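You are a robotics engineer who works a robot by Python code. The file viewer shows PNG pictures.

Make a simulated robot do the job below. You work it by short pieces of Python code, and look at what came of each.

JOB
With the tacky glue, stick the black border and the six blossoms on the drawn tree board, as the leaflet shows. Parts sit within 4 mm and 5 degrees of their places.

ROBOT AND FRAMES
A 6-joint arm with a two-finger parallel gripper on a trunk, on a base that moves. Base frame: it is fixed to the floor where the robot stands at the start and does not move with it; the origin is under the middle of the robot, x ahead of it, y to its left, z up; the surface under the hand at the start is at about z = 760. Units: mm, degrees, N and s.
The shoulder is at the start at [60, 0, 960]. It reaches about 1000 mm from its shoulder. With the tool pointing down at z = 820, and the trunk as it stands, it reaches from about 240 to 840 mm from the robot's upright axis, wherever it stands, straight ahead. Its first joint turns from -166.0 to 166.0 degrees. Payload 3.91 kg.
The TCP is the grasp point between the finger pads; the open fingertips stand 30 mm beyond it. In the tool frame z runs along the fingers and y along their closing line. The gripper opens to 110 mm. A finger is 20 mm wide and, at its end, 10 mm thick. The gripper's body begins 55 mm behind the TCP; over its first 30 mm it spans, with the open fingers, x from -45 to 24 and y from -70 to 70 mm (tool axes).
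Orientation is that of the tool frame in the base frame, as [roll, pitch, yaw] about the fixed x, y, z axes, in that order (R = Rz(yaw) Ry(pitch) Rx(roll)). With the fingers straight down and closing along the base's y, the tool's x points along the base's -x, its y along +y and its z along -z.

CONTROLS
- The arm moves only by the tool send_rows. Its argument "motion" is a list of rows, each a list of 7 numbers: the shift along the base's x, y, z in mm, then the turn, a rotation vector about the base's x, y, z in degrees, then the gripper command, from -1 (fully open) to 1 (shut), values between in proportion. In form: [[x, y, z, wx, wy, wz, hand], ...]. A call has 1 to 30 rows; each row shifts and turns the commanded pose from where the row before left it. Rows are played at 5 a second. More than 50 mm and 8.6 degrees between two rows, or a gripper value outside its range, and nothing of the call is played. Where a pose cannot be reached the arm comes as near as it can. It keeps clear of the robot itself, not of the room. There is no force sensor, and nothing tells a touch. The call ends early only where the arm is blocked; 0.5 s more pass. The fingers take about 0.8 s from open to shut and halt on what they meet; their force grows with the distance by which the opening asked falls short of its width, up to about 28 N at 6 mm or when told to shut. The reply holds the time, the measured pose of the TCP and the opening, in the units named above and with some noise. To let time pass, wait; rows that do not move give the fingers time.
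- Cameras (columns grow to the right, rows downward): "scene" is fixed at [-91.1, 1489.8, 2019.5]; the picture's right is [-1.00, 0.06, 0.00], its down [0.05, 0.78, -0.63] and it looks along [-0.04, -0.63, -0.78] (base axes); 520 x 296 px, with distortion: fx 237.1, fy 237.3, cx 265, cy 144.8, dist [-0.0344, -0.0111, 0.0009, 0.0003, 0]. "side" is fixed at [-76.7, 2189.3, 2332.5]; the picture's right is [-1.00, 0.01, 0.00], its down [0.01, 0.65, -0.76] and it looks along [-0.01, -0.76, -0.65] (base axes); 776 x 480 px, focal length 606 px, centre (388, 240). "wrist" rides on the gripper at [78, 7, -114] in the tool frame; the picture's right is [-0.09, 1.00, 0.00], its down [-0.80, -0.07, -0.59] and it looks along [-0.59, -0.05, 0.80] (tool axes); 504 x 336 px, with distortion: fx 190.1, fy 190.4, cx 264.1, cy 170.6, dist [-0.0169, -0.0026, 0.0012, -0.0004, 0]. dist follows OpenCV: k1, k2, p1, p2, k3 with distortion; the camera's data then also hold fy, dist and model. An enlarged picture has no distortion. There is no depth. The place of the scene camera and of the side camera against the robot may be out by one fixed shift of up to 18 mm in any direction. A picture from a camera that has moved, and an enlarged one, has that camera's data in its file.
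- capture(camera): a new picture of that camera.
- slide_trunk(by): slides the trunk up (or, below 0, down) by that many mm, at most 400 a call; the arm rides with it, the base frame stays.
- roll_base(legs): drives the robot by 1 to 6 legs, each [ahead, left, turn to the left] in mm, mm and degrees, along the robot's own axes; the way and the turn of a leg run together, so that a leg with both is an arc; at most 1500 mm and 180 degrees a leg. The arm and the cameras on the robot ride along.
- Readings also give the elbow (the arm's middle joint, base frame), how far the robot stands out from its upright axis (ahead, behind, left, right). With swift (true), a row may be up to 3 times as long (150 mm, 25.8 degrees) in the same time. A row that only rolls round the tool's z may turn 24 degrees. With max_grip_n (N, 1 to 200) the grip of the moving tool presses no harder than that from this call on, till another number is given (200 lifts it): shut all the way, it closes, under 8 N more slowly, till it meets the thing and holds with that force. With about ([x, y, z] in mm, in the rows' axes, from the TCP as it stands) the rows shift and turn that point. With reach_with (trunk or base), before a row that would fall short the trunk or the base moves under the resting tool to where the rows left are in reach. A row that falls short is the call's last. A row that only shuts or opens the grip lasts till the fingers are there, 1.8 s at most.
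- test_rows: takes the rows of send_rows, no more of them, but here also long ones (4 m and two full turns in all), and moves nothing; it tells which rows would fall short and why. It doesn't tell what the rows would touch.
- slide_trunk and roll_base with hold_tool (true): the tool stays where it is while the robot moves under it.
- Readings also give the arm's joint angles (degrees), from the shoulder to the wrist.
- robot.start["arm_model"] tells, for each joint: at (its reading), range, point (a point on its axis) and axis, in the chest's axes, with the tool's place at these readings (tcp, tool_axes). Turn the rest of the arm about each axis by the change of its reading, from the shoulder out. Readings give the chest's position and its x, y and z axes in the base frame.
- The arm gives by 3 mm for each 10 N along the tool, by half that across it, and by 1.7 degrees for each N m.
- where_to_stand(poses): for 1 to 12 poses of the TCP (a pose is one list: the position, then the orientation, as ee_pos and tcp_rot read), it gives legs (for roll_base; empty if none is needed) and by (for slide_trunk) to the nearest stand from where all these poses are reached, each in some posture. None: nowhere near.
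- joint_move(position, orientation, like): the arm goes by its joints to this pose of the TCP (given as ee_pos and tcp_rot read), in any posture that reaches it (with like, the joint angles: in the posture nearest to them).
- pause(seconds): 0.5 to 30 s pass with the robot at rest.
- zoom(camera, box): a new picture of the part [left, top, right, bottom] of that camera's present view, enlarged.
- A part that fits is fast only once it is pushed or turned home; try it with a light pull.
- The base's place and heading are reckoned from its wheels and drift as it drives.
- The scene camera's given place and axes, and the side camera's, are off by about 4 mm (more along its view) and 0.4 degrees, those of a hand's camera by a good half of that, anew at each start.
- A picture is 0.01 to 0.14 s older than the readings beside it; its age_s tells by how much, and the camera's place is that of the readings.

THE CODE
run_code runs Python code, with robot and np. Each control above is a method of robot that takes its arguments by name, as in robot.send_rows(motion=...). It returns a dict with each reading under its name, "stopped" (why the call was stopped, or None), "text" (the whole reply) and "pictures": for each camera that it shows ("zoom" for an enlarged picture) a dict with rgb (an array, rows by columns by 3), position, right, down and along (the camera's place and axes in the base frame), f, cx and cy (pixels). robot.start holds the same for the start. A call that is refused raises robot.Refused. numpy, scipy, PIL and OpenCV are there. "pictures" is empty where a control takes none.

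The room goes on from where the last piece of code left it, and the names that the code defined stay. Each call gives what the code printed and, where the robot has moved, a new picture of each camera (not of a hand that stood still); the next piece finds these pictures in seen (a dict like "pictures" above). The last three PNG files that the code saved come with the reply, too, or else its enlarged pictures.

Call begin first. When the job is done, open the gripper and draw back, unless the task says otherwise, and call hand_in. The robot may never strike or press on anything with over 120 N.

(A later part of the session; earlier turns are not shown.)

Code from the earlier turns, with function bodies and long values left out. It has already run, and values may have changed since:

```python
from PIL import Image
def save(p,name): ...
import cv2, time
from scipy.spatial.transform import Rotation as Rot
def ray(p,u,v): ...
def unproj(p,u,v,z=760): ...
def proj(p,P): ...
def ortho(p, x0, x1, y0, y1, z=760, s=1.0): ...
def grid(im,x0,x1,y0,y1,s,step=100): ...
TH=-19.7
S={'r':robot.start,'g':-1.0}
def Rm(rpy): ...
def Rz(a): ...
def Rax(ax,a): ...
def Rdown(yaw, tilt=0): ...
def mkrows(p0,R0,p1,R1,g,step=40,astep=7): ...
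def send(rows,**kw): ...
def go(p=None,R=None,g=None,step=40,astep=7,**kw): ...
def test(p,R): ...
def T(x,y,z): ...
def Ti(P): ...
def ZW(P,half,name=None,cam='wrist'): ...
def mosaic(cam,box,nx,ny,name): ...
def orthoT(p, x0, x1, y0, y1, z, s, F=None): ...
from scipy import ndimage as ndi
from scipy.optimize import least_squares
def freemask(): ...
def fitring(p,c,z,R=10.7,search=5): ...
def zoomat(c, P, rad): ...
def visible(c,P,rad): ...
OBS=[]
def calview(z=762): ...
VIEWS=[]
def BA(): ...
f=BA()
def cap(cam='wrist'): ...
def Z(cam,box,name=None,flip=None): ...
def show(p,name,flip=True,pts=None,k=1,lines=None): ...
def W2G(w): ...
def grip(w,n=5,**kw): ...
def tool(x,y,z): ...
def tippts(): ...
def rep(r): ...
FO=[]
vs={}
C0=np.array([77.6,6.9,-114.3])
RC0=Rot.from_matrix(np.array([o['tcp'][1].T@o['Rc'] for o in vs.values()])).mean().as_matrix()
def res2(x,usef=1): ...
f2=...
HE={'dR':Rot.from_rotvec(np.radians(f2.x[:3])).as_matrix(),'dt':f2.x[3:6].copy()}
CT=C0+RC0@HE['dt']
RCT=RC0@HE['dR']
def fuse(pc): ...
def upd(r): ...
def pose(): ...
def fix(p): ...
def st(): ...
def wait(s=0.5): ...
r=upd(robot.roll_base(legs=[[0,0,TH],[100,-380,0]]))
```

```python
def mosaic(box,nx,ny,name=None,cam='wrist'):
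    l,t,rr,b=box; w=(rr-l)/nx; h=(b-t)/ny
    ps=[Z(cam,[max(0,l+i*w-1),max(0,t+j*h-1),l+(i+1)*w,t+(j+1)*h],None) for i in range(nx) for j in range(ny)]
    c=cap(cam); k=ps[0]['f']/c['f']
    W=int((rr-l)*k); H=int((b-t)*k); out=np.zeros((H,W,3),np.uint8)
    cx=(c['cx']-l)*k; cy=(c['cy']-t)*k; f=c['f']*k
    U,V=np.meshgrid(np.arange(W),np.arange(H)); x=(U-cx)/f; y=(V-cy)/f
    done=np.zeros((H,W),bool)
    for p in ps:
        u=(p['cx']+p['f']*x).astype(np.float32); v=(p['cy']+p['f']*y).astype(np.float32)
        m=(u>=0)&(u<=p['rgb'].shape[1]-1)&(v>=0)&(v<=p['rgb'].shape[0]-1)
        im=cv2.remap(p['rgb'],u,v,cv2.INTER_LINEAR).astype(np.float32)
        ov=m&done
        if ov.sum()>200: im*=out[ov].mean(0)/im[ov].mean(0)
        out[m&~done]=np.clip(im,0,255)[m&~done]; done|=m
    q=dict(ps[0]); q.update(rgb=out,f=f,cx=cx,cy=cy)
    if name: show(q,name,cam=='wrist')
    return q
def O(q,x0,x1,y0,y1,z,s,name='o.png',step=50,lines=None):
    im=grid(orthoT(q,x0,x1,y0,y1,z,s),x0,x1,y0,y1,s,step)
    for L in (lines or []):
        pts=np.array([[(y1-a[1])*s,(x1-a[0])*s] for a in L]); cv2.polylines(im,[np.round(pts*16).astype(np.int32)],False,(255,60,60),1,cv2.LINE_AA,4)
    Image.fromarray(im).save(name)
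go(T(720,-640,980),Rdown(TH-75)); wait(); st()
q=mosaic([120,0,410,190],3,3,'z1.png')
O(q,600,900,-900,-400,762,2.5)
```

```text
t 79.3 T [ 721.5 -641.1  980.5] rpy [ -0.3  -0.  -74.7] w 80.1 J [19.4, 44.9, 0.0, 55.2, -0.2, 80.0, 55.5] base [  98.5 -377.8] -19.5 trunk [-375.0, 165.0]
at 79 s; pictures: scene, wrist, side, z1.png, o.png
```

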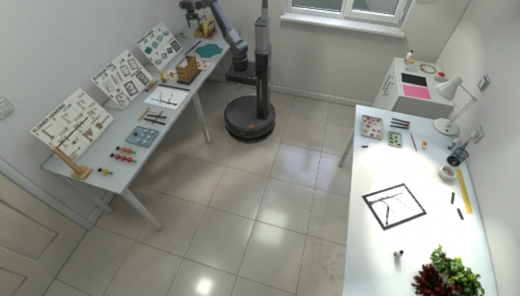

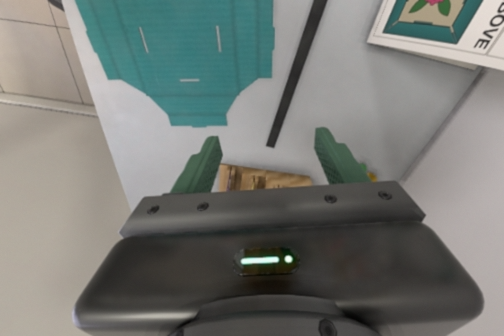

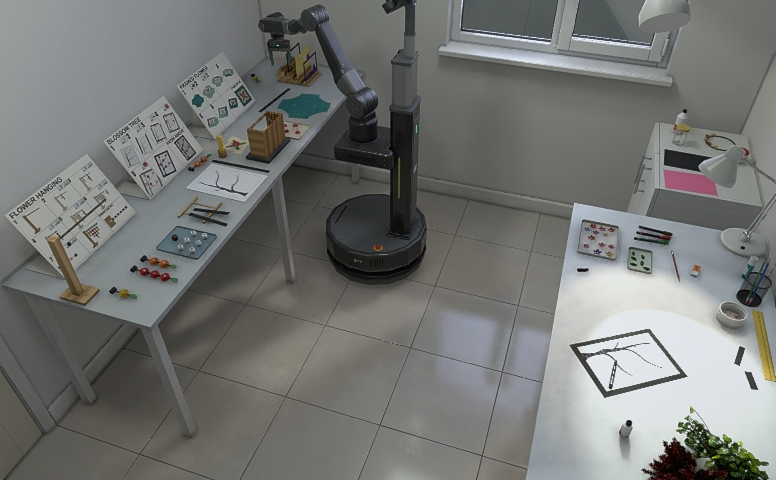

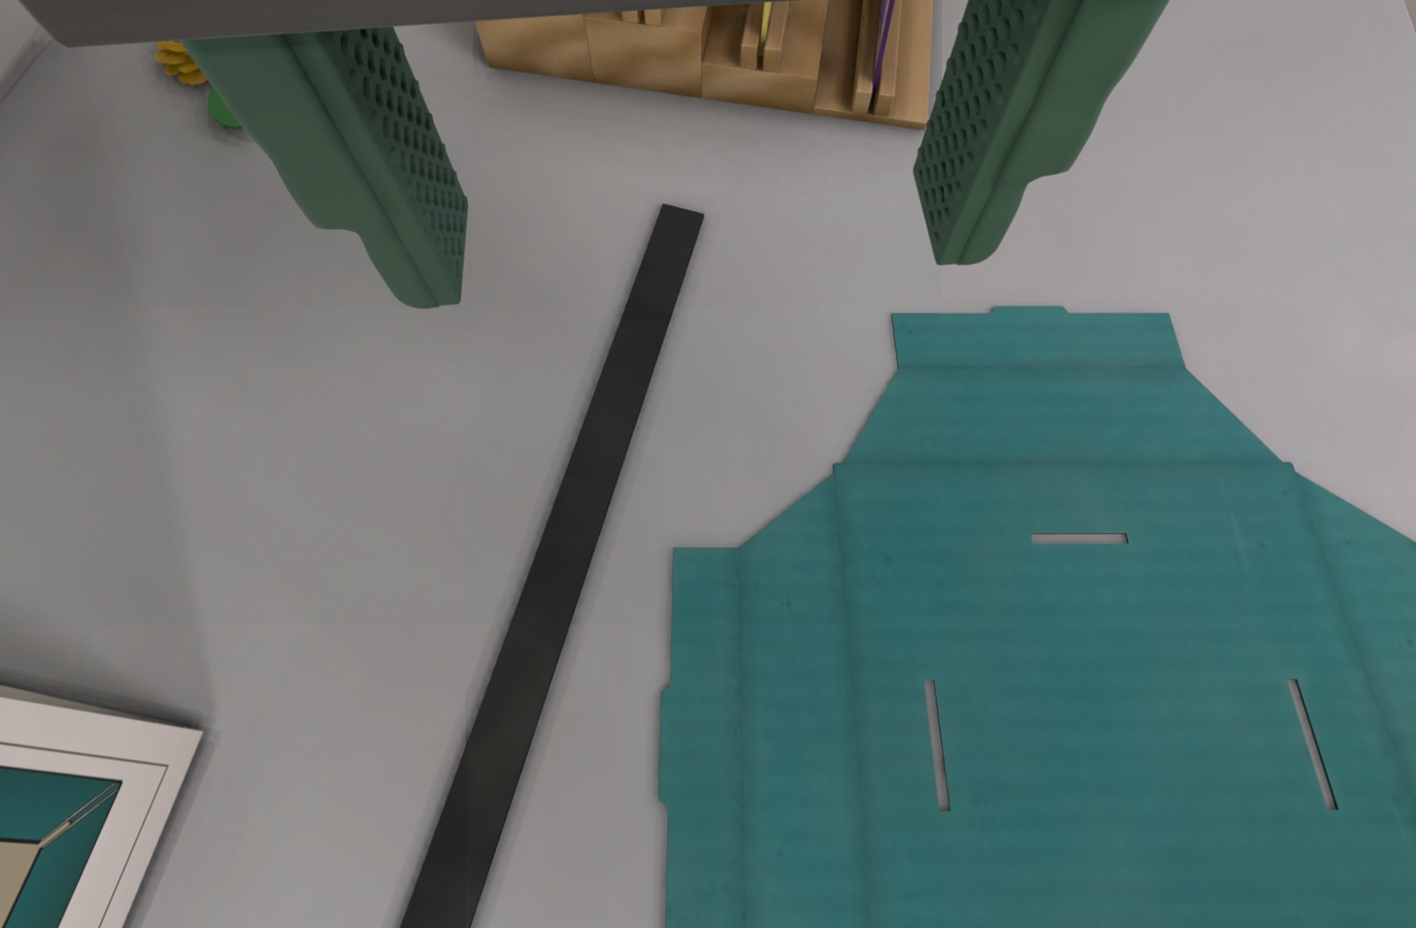

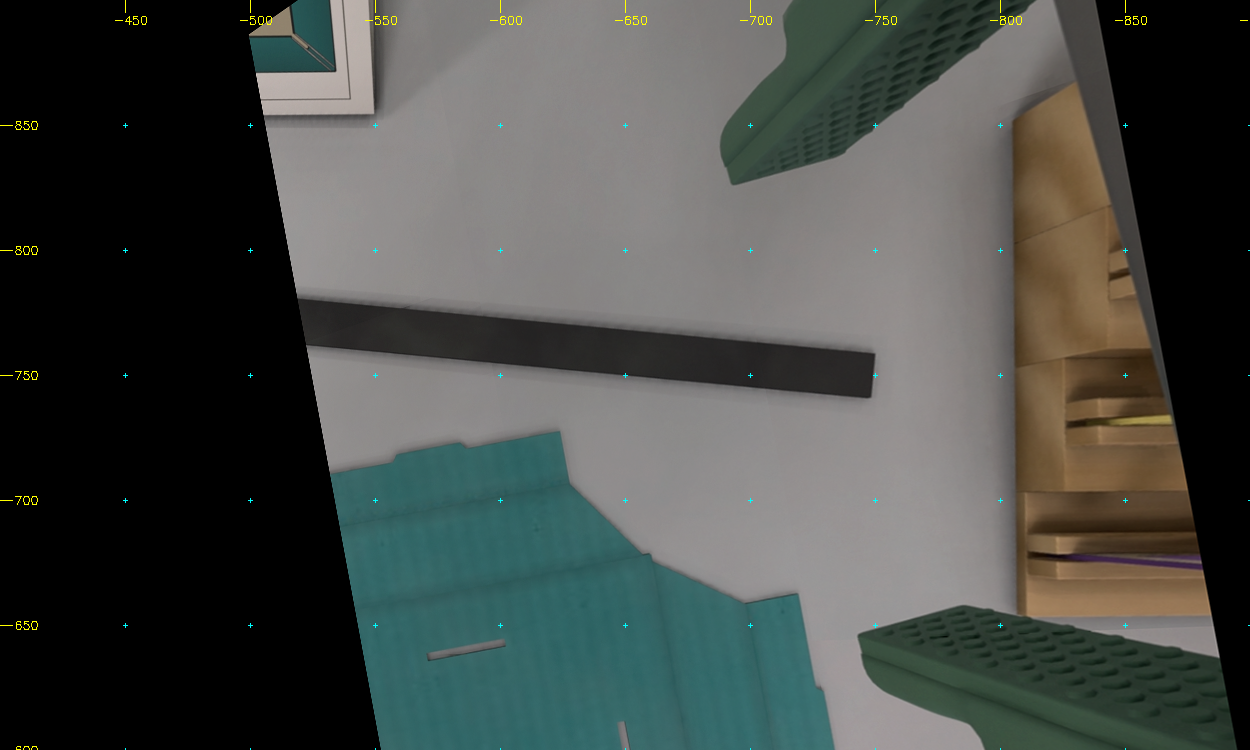

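```python
def stripfit(q,c,ang,L,z,span=None,ends=(1,1),Wd=18,mar=7,verbose=True):
    # c centre guess (table frame), ang direction; returns centre, angle, width, ends
    s=5; d=np.array([np.cos(np.radians(ang)),np.sin(np.radians(ang))]); n=np.array([-d[1],d[0]]); c=np.array(c[:2],float)
    def samp(a,b):
        P=c+a[...,None]*d+b[...,None]*n; P=np.concatenate([P,np.full(P.shape[:-1]+(1,),float(z))],-1)@Rz(TH).T
        uv=proj(q,P).astype(np.float32); return cv2.remap(q['rgb'],uv[...,0],uv[...,1],cv2.INTER_LINEAR).astype(np.float32).mean(2)
    a=np.arange(-L/2+10,L/2-10,2.) if span is None else np.concatenate([np.arange(*sp,2.) for sp in span])
    b=np.arange(-Wd/2-mar,Wd/2+mar,1/s); B,A=np.meshgrid(b,a); im=ndi.gaussian_filter1d(samp(A,B),1.2,axis=1); g=np.gradient(im,axis=1); h=len(b)//2
    e1=b[g[:,:h].argmin(1)]; e2=b[h+g[:,h:].argmax(1)]; ok=(np.abs(e2-e1-Wd)<2.5)&(im.min(1)>2)
    mid=(e1+e2)/2; ft=least_squares(lambda x:x[0]+x[1]*a[ok]-mid[ok],[0,0],loss='soft_l1',f_scale=0.2).x
    E=[]
    for sg,on in zip((-1,1),ends):
        if not on: E.append(None); continue
        aa=sg*np.arange(L/2-15,L/2+15,1/s); B,A=np.meshgrid(np.arange(-5,5.1,1),aa); pr=samp(A,B+ft[0]+ft[1]*A).mean(1)
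        E.append(aa[np.gradient(ndi.gaussian_filter1d(pr,1.2)).argmax()])
    if E[0] is not None and E[1] is not None: a0=(E[0]+E[1])/2; LL=E[1]-E[0]
    elif E[0] is not None: a0=E[0]+L/2; LL=None
    elif E[1] is not None: a0=E[1]-L/2; LL=None
    else: a0=0; LL=None
    cc=c+a0*d+(ft[0]+ft[1]*a0)*n; an=ang+np.degrees(np.arctan(ft[1]))
    if verbose: print('strip c',np.round(cc,1),'ang',round(an,2),'w',round(np.median((e2-e1)[ok]),2),'L',LL,'n',ok.sum(),'/',len(a))
    return cc,an
go(T(764,-560,980),Rdown(TH-95.4)); wait(); st()
q=mosaic([190,0,340,190],2,4,'z1.png')
cB,aB=stripfit(q,(763.9,-601.5),-95.4,297,762)
```

```text
t 80.9 T [ 762.4 -560.   980. ] rpy [  0.2   0.  -95.7] w 80.1 J [11.2, 46.2, 0.0, 53.0, 0.0, 80.4, 84.7] base [  98.5 -377.8] -19.4 trunk [-375.0, 165.0]
strip c [ 762.6 -602.1] ang -95.48 w 18.2 L 296.7999999999983 n 139 / 139
at 81 s; pictures: scene, wrist, side, z1.png
```

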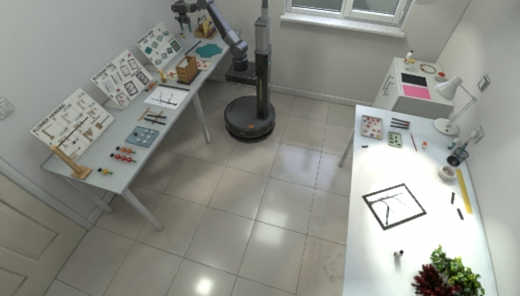

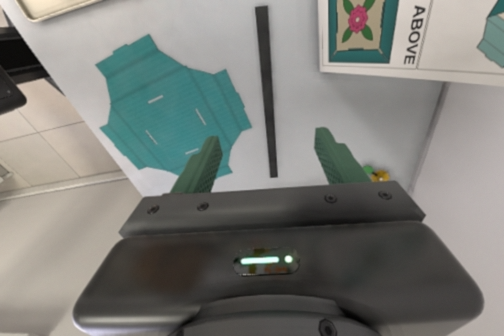

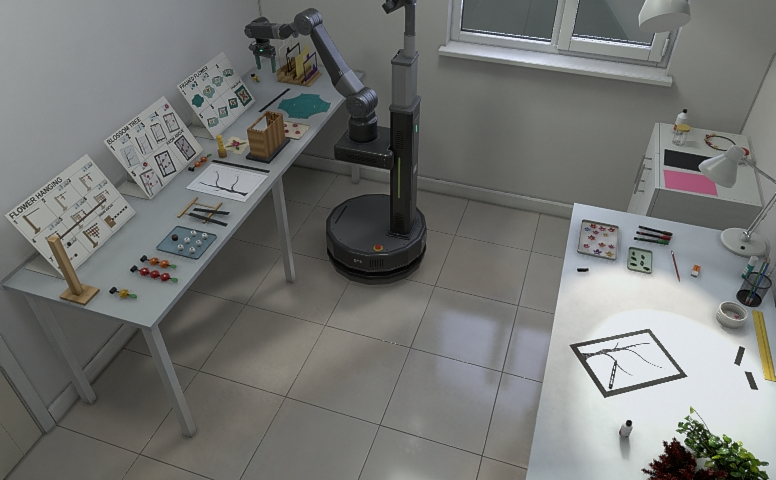

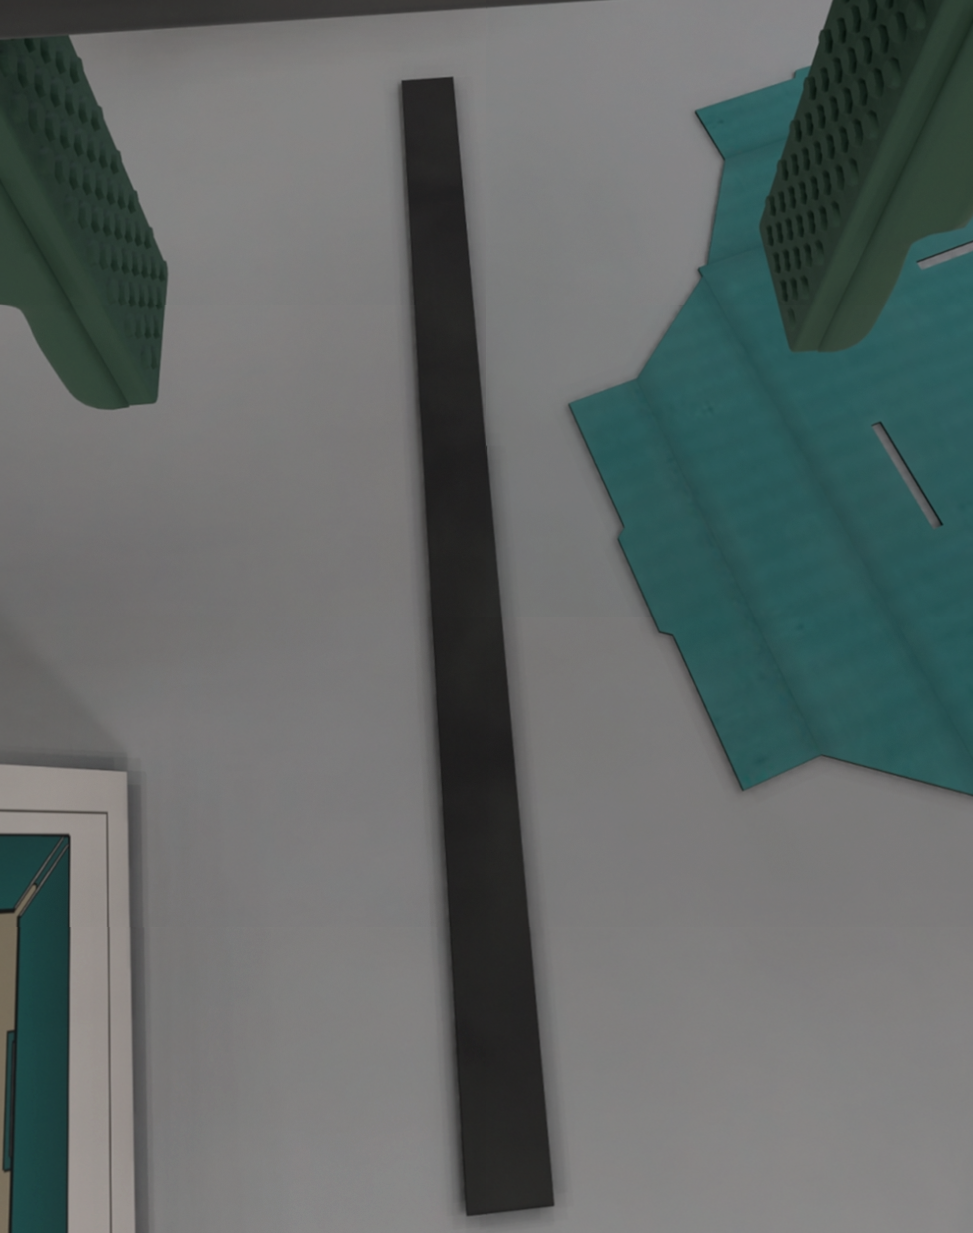

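```python
AM=robot.start['arm_model']
def FK(r=None):
    r=r or S['r']; q=np.array(r['joint angles'])-np.array(AM['at']); p=np.array(AM['tcp'],float)
    for i in reversed(range(7)):
        ax=np.array(AM['axis'][i])
        if np.linalg.norm(ax)<0.5: continue
        pt=np.array(AM['point'][i]); p=pt+Rax(ax,q[i])@(p-pt)
    return np.array(r['chest position'])+np.array(r['chest axes']).T@p
def rel(d,n=1,hold=1,**kw):
    d=np.array(d,float)/n
    return send([[float(d[0]),float(d[1]),float(d[2]),0,0,0,S['g']]]*n+[[0,0,0,0,0,0,S['g']]]*hold,**kw)
def goto(p,R,g=None,tol=0.9,**kw):
    go(p,R,g,**kw); wait()
    for i in range(2):
        p0,R0=pose(); e=np.linalg.norm(p0-p); ea=np.degrees(Rot.from_matrix(R@R0.T).magnitude())
        if e<tol and ea<0.3: break
        send(mkrows(p0,R0,p,R,S['g'])+[[0,0,0,0,0,0,S['g']]])
RB=Rdown(TH+aB)
goto(T(*cB,830),RB,g=W2G(32)); st()
q=mosaic([200,0,330,190],2,4); cB,aB=stripfit(q,cB,aB,297,762,span=[(-60,-20),(30,100)],ends=(0,0))
RB=Rdown(TH+aB)
goto(T(*cB,797),RB,step=15); st()
for i in range(9):
    rel([0,0,-1]); print(i,np.round(pose()[0][2],1),np.round(FK()[2],1),S['r']['joint angles'],S['r']['tcp_rot'])
p=Z('wrist',[220,100,320,170],'z1.png')
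```

```text
t 83.8 T [ 762.2 -602.9  829.6] rpy [ -0.1   0.3 -95.6] w 32.4 J [15.1, 57.0, 0.0, 58.2, 0.1, 64.9, 80.7] base [  98.5 -377.8] -19.5 trunk [-375.0, 165.0]
strip c [ 763.5 -602.2] ang -95.25 w 18.2 L None n 49 / 55
t 86.6 T [ 762.3 -601.7  795.9] rpy [  0.3  -0.  -95.8] w 32.4 J [14.9, 59.6, 0.0, 59.3, 0.0, 60.8, 80.9] base [  98.5 -377.8] -19.5 trunk [-375.0, 165.0]
0 796.3 796.2 [15.0, 59.7, 0.0, 59.2, 0.0, 60.7, 80.8] [179.6, 0.1, 64.7]
1 795.0 795.1 [15.0, 59.8, 0.0, 59.2, 0.0, 60.7, 80.9] [179.6, 0.1, 64.7]
2 792.9 793.5 [15.0, 59.9, 0.0, 59.3, 0.0, 60.5, 80.9] [179.6, 0.1, 64.7]
3 792.5 792.8 [15.0, 60.0, 0.0, 59.2, 0.0, 60.5, 80.9] [179.6, 0.1, 64.7]
4 791.6 792.2 [15.0, 60.1, 0.0, 59.1, 0.0, 60.4, 80.8] [179.6, 0.1, 64.7]
5 791.0 791.7 [15.0, 60.1, 0.0, 59.2, 0.0, 60.3, 80.8] [179.6, 0.1, 64.7]
6 790.4 790.1 [15.0, 60.2, 0.0, 59.3, 0.0, 60.2, 80.8] [179.6, 0.1, 64.7]
7 789.6 790.3 [15.0, 60.3, 0.0, 59.1, 0.0, 60.4, 80.9] [179.9, 0.0, 64.6]
8 789.5 789.8 [15.0, 60.4, 0.0, 59.0, 0.0, 60.6, 80.9] [-180.0, 0.0, 64.6]
at 92 s; pictures: scene, wrist, side, z1.png
```

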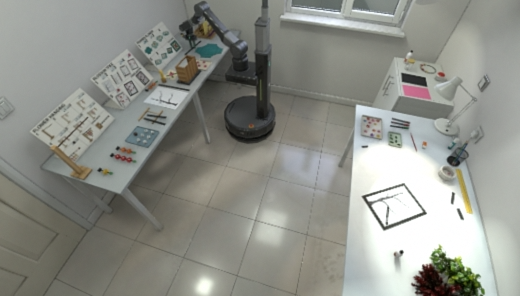

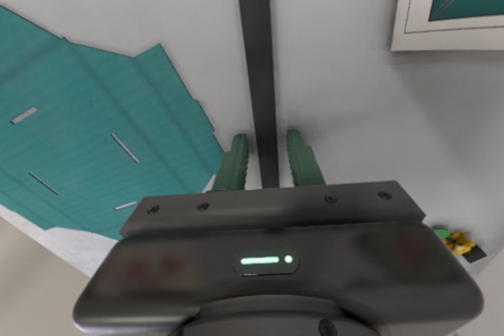

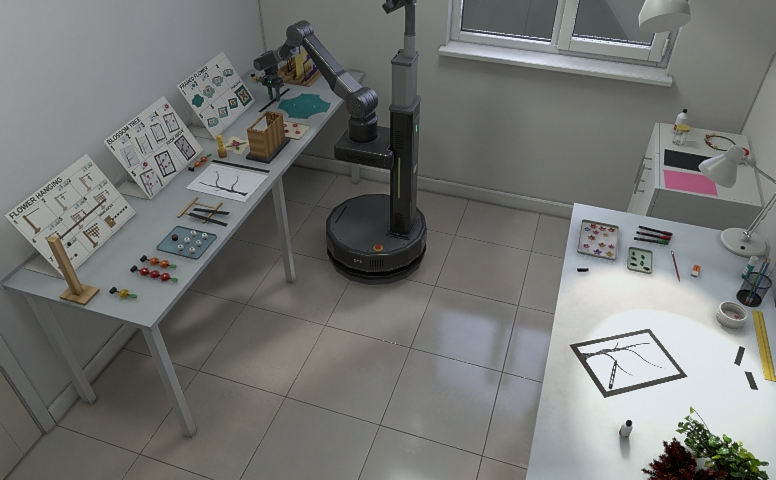

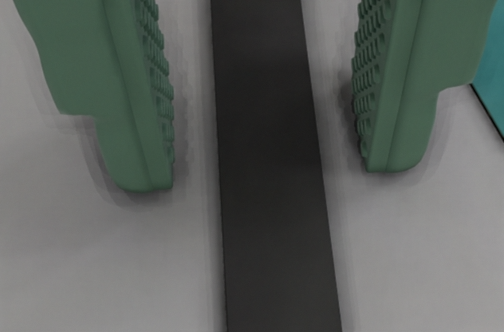

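```python
rel([0,0,1.3]); print(pose()[0][2],FK()[2],S['r']['tcp_rot'])
r=grip(0,8,max_grip_n=15); st()
p=Z('wrist',[220,100,320,170],'z1.png')
rel([0,0,25],n=5); st()
p=Z('wrist',[220,100,320,170],'z2.png')
c=cap('side'); u,v=proj(c,pose()[0]); Z('side',[u-55,v-30,u+55,v+38],'z3.png')
```

```text
789.5264517434603 790.4843992958423 [-180.0, 0.0, 64.6]
t 95.2 T [ 762.2 -602.   789.4] rpy [  0.    0.  -95.7] w 17.2 J [14.9, 60.3, 0.0, 59.1, 0.0, 60.5, 81.0] base [  98.5 -377.8] -19.5 trunk [-375.0, 165.0]
t 96.6 T [ 762.  -602.3  814.3] rpy [  0.    0.  -95.7] w 17.2 J [15.0, 58.3, 0.0, 58.7, 0.0, 62.9, 80.9] base [  98.5 -377.8] -19.5 trunk [-375.0, 165.0]
at 97 s; pictures: scene, wrist, side, z1.png, z2.png, z3.png
```

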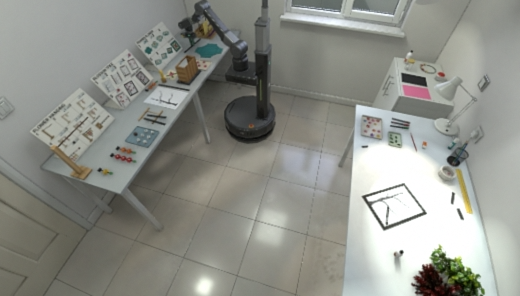

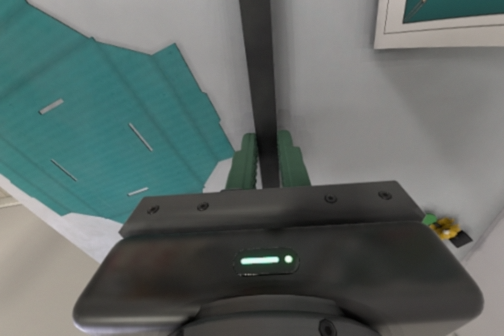

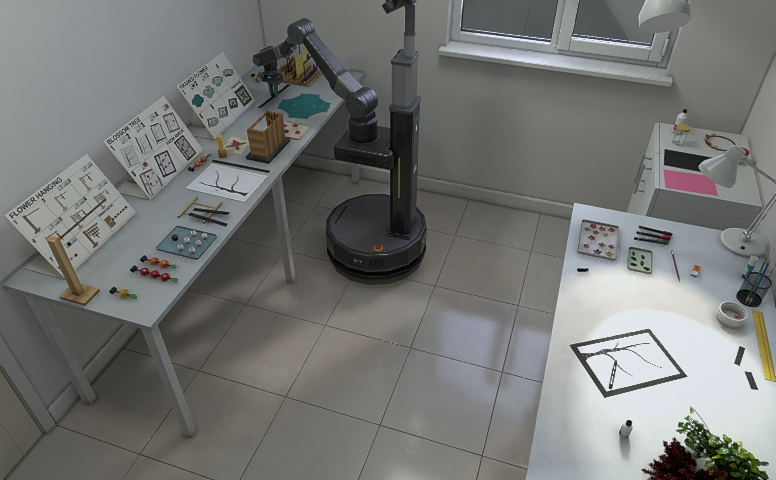

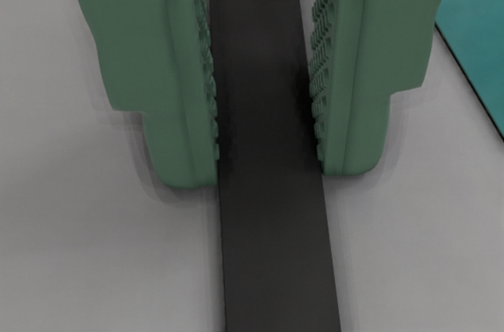

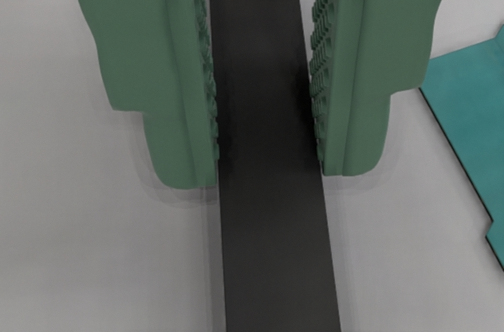

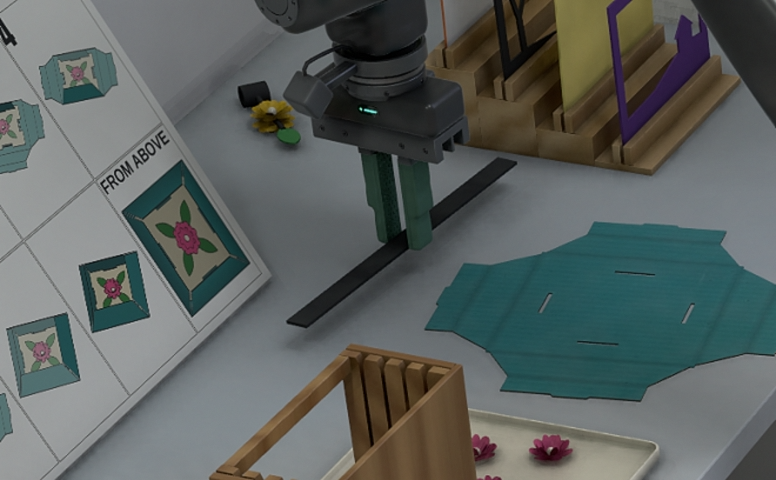

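```python
go(T(750,-600,1030),None,step=25); go(T(640,-380,1040),Rdown(TH-90),step=30); st()
r=upd(robot.roll_base(legs=[[0,460,0]])); wait(); st()
```

```text
t 101.5 T [ 636.9 -380.7 1037.5] rpy [  0.    0.2 -89.9] w 17.2 J [-7.0, 24.2, 0.0, 78.5, 0.2, 77.1, 97.2] base [  98.5 -377.8] -19.5 trunk [-375.0, 165.0]
t 104.8 T [ 640.4   71.8 1038. ] rpy [  0.    0.3 -89.8] w 17.2 J [-7.0, 24.3, 0.0, 78.5, 0.2, 77.1, 97.1] base [103.9  80. ] -19.5 trunk [-375.0, 165.0]
at 105 s; pictures: scene, wrist, side
```

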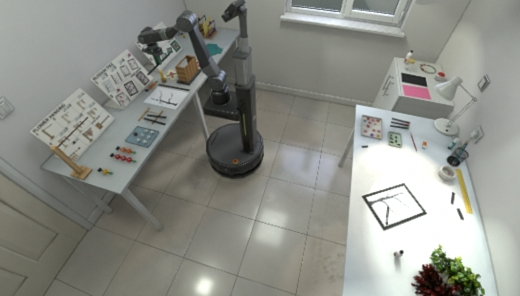

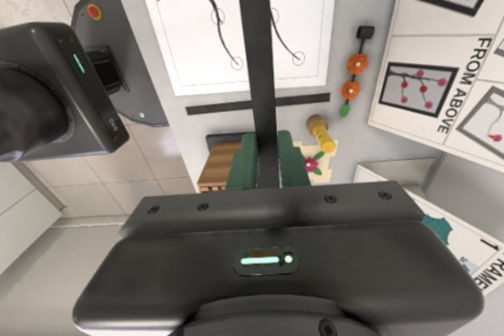

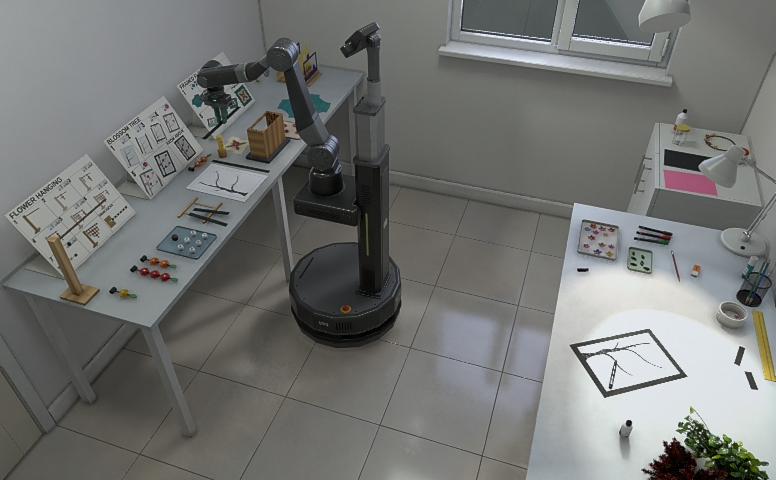

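```python
go(T(740,420,980),Rdown(TH-90),step=30); wait(); st()
q=mosaic([90,0,420,190],3,3,'z1.png')
O(q,430,900,200,650,760,2)
```

```text
t 109.0 T [738.6 418.5 979.6] rpy [ -0.1  -0.  -89.8] w 17.2 J [-35.9, 52.6, 0.0, 41.4, 0.0, 86.1, 126.2] base [103.9  80.1] -19.5 trunk [-375.0, 165.0]
at 109 s; pictures: scene, wrist, side, z1.png, o.png
```

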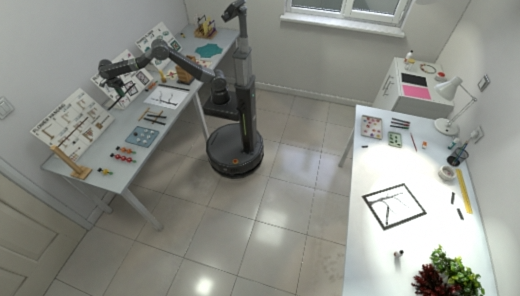

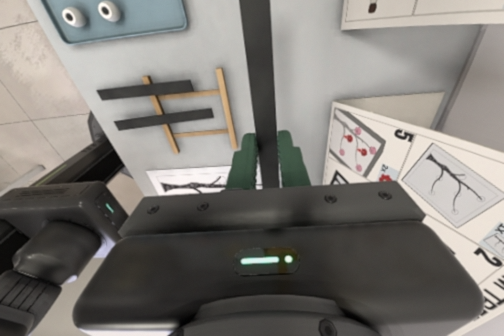

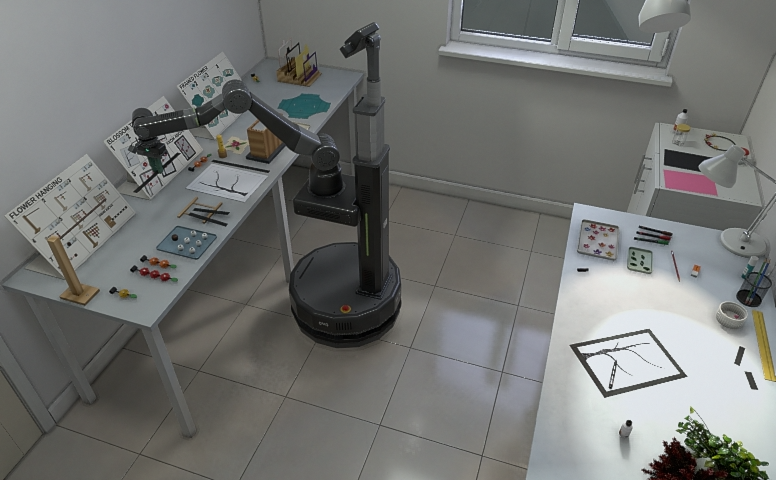

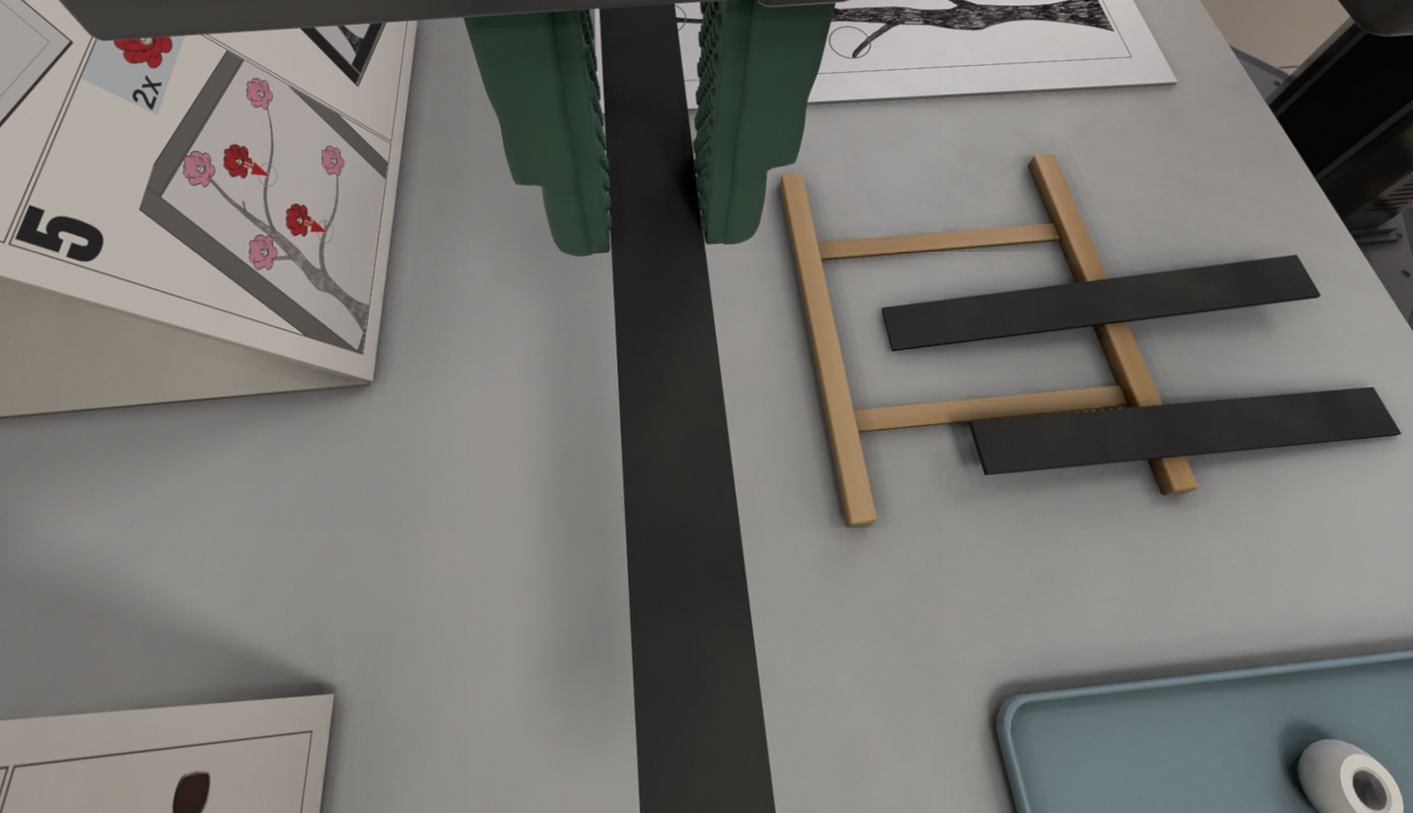

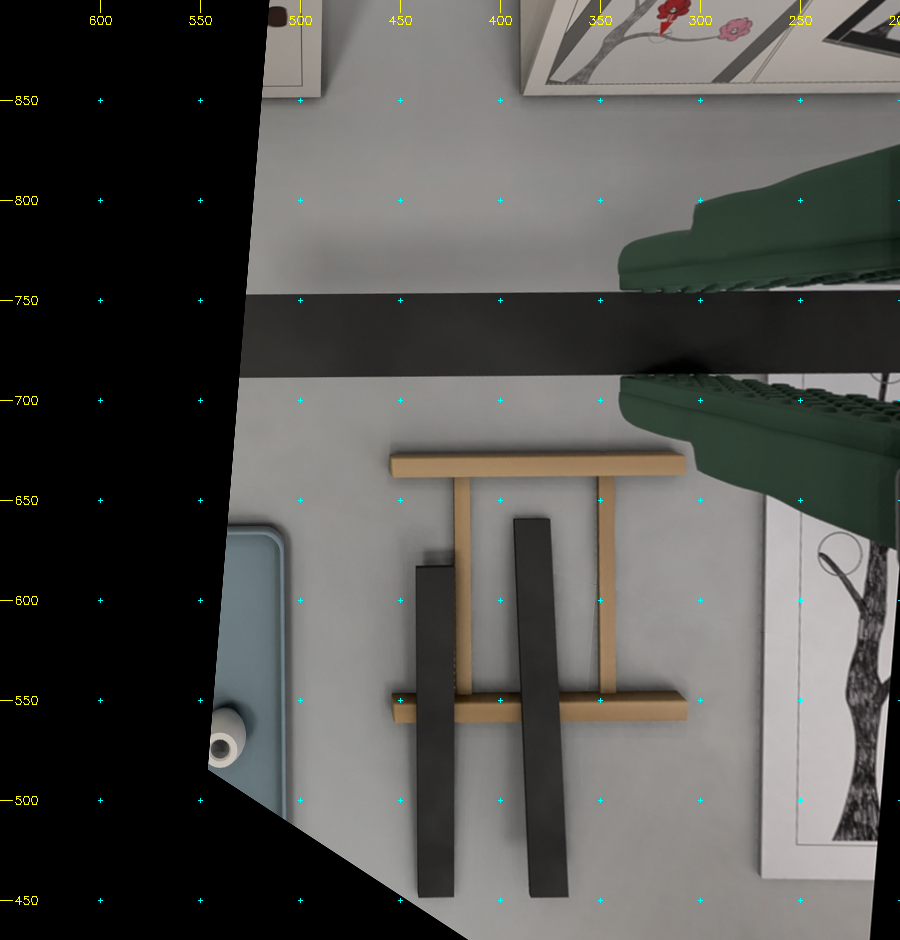

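```python
RS=Rdown(TH-90)
goto(T(735,450,830),RS,step=25); goto(T(735,450,796),RS,step=12); st()
dz=pose()[0][2]-789.8
rel([0,0,-dz],n=3); st()
grip(32,6); 
rel([0,0,60],n=4); st()
go(T(560,400,900),Rdown(TH-90),g=W2G(80)); wait(); st()
q1=mosaic([130,0,400,190],3,3,'z1.png')
```

```text
t 113.9 T [734.5 450.3 795.5] rpy [ -0.2   0.1 -89.8] w 17.2 J [-38.2, 64.8, 0.0, 47.9, 0.3, 67.2, 128.3] base [103.9  80.1] -19.5 trunk [-375.0, 165.0]
t 115.1 T [735.1 451.1 790.8] rpy [ -0.2   0.1 -89.8] w 17.2 J [-38.2, 65.2, 0.0, 48.0, 0.3, 66.7, 128.3] base [103.9  80.1] -19.5 trunk [-375.0, 165.0]
t 118.1 T [734.1 450.1 849.6] rpy [ -0.3   0.1 -89.8] w 32.3 J [-38.2, 60.9, 0.0, 46.5, 0.3, 72.7, 128.3] base [103.9  80.1] -19.5 trunk [-375.0, 165.0]
t 120.2 T [559.5 400.5 901.7] rpy [  0.1   0.1 -89.8] w 79.5 J [-46.1, 37.5, 0.0, 82.7, 0.0, 59.5, 136.3] base [103.9  80.1] -19.5 trunk [-375.0, 165.0]
at 120 s; pictures: scene, wrist, side, z1.png
```

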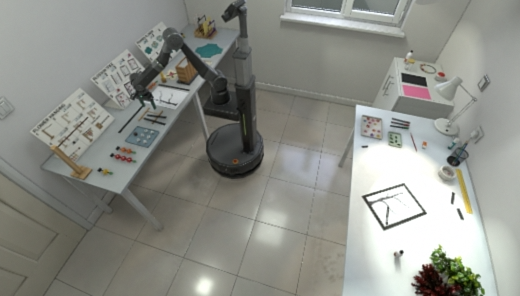

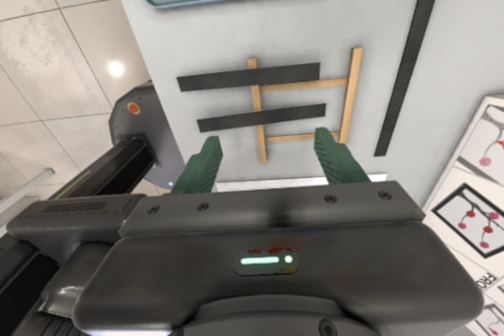

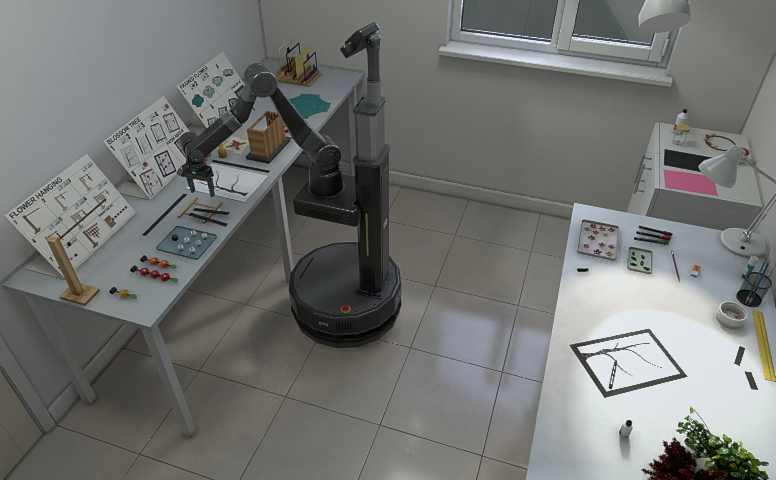

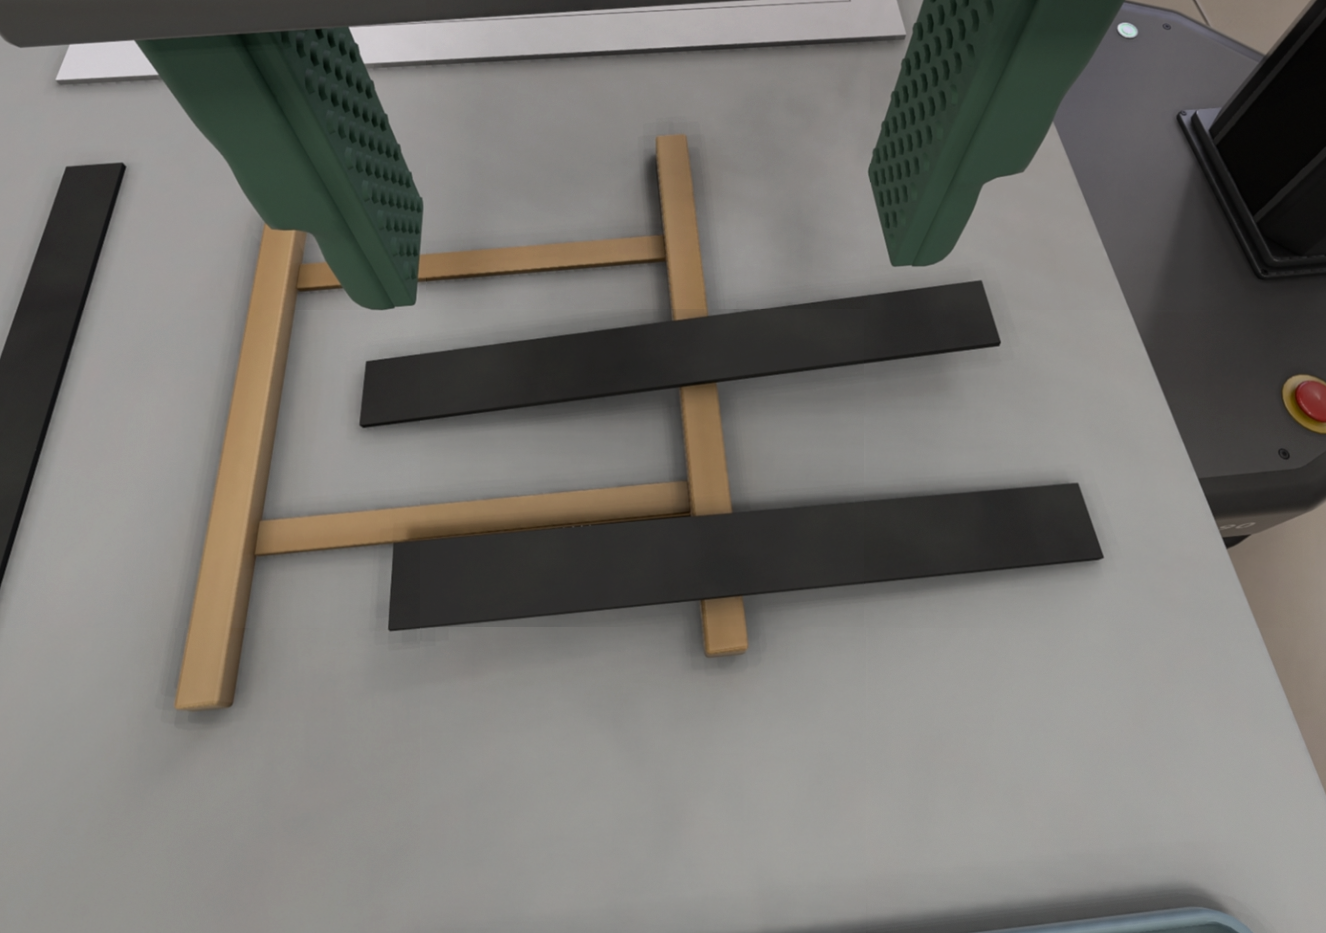

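```python
def fray(q,u,v,k=1):
    H,W=q['rgb'].shape[:2]; return ray(q,(k*W-1-u+0.5)/k-0.5,(k*H-1-v+0.5)/k-0.5)
def tri(*rs):
    A=np.zeros((3,3)); b=np.zeros(3)
    for o,d in rs: M=np.eye(3)-np.outer(d,d); A+=M; b+=M@o
    P=np.linalg.solve(A,b); return P,max(np.linalg.norm(np.cross(P-o,d)) for o,d in rs)
a=[(882,308),(892,349),(1297,255),(1319,295),(972,422),(986,473),(1374,387),(1399,433),(1040,156),(1180,488)]
b=[(367,361),(361,424),(982,281),(999,342),(394,542),(389,628),(1078,483),(1102,556),(671,136),(725,650)]
SP=[]
for i,j in zip(a,b):
    P,e=tri(fray(q,*i),fray(q1,*j)); SP.append(Ti(P)); print(np.round(Ti(P),1),round(e,2))
go(T(560,405,860),Rdown(TH)); wait(); st()
q2=mosaic([160,0,370,190],3,4,'z1.png')
```

```text
[640.5 375.3 760.1] 0.14
[640.4 392.7 759.6] 0.06
[467.2 373.3 778.2] 0.01
[467.5 390.7 777.9] 0.05
[623.6 427.7 779.5] 0.14
[623.4 445.  778.3] 0.09
[450.5 423.3 759. ] 0.12
[449.7 440.6 757.4] 0.19
[548.5 308.4 763. ] 0.57
[547.9 453.7 763.8] 0.4
t 124.0 T [561.6 404.6 859.4] rpy [ 0.3 -0.  -0.1] w 79.5 J [-46.3, 41.6, 0.0, 83.7, 0.2, 54.5, 46.7] base [103.9  80.1] -19.5 trunk [-375.0, 165.0]
at 124 s; pictures: scene, wrist, side, z1.png
```

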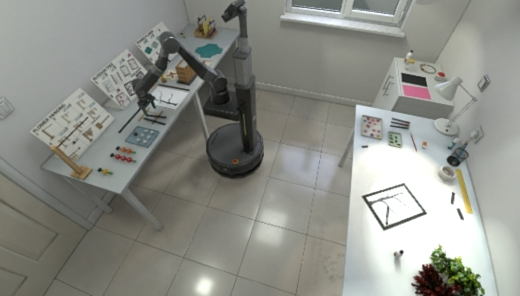

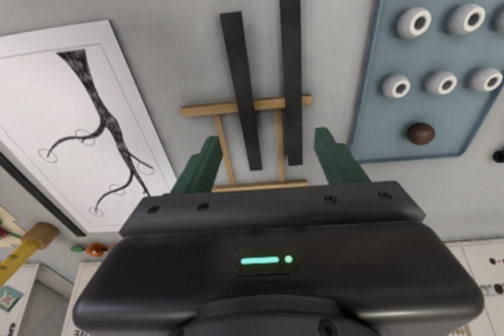

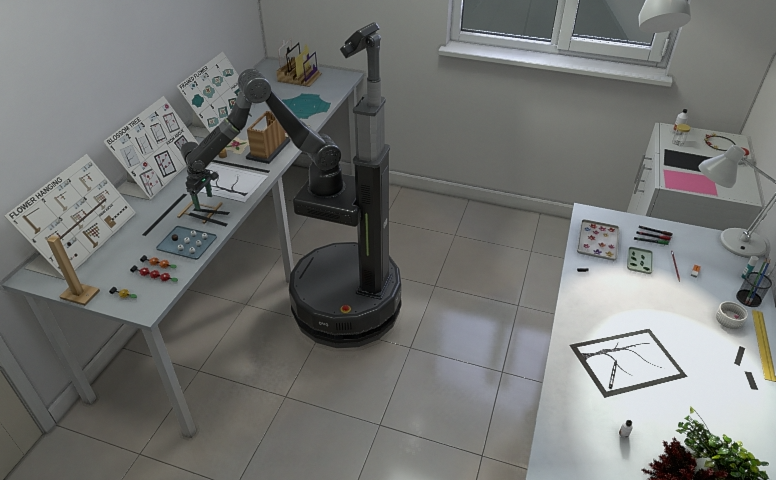

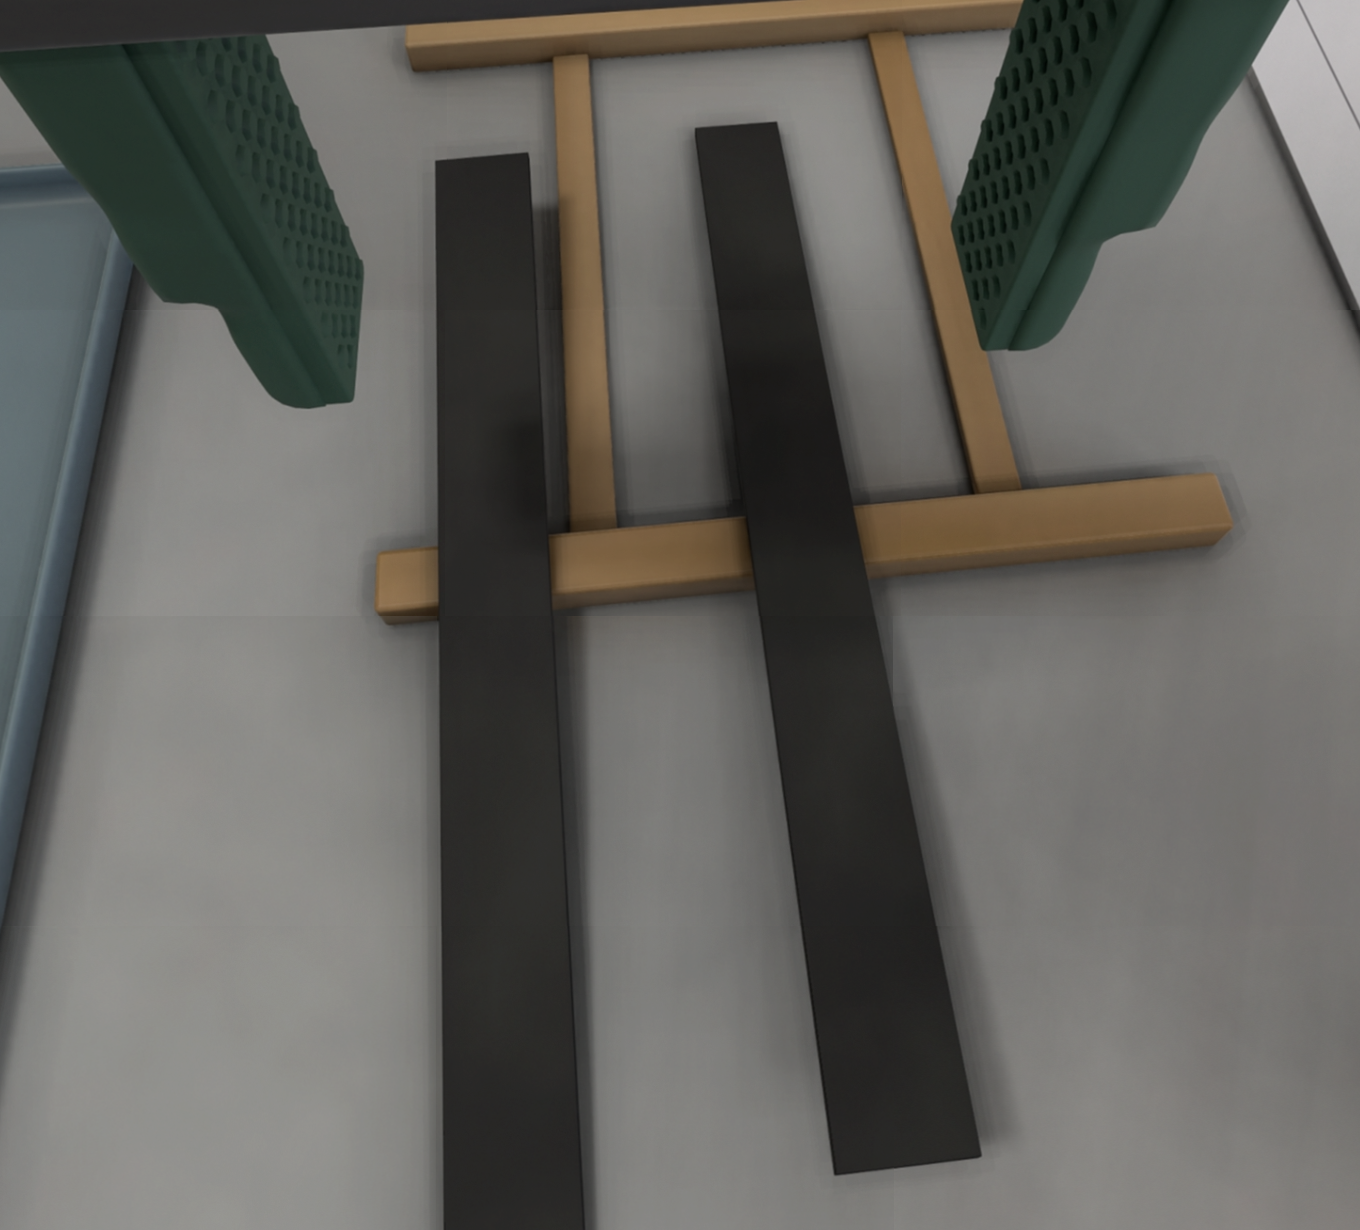

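```python
go(T(620,200,960),Rdown(TH)); go(T(700,20,960),Rdown(TH-20,10)); wait(); st()
def ZW(P,rad,name=None):
    p=zoomat(cap(),P,rad)
    if name: show(p,name,k=2)
    return p
g1=ZW(T(744,-31,810),45,'z1.png')
go(T(745,40,950),Rdown(TH-85,10)); wait(); st()
g2=ZW(T(744,-31,810),45,'z2.png')
```

```text
t 127.7 T [699.3  19.8 958.3] rpy [  0.1 -10.  -20. ] w 79.5 J [-2.2, 32.6, 0.0, 81.6, -4.6, 56.6, 24.8] base [103.9  80.1] -19.5 trunk [-375.0, 165.0]
t 130.9 T [745.2  39.1 952. ] rpy [ -0.1 -10.2 -85.2] w 79.5 J [-6.0, 42.0, 0.0, 68.0, -10.8, 70.7, 95.3] base [103.9  80.1] -19.5 trunk [-375.0, 165.0]
at 131 s; pictures: scene, wrist, side, z1.png, z2.png
```

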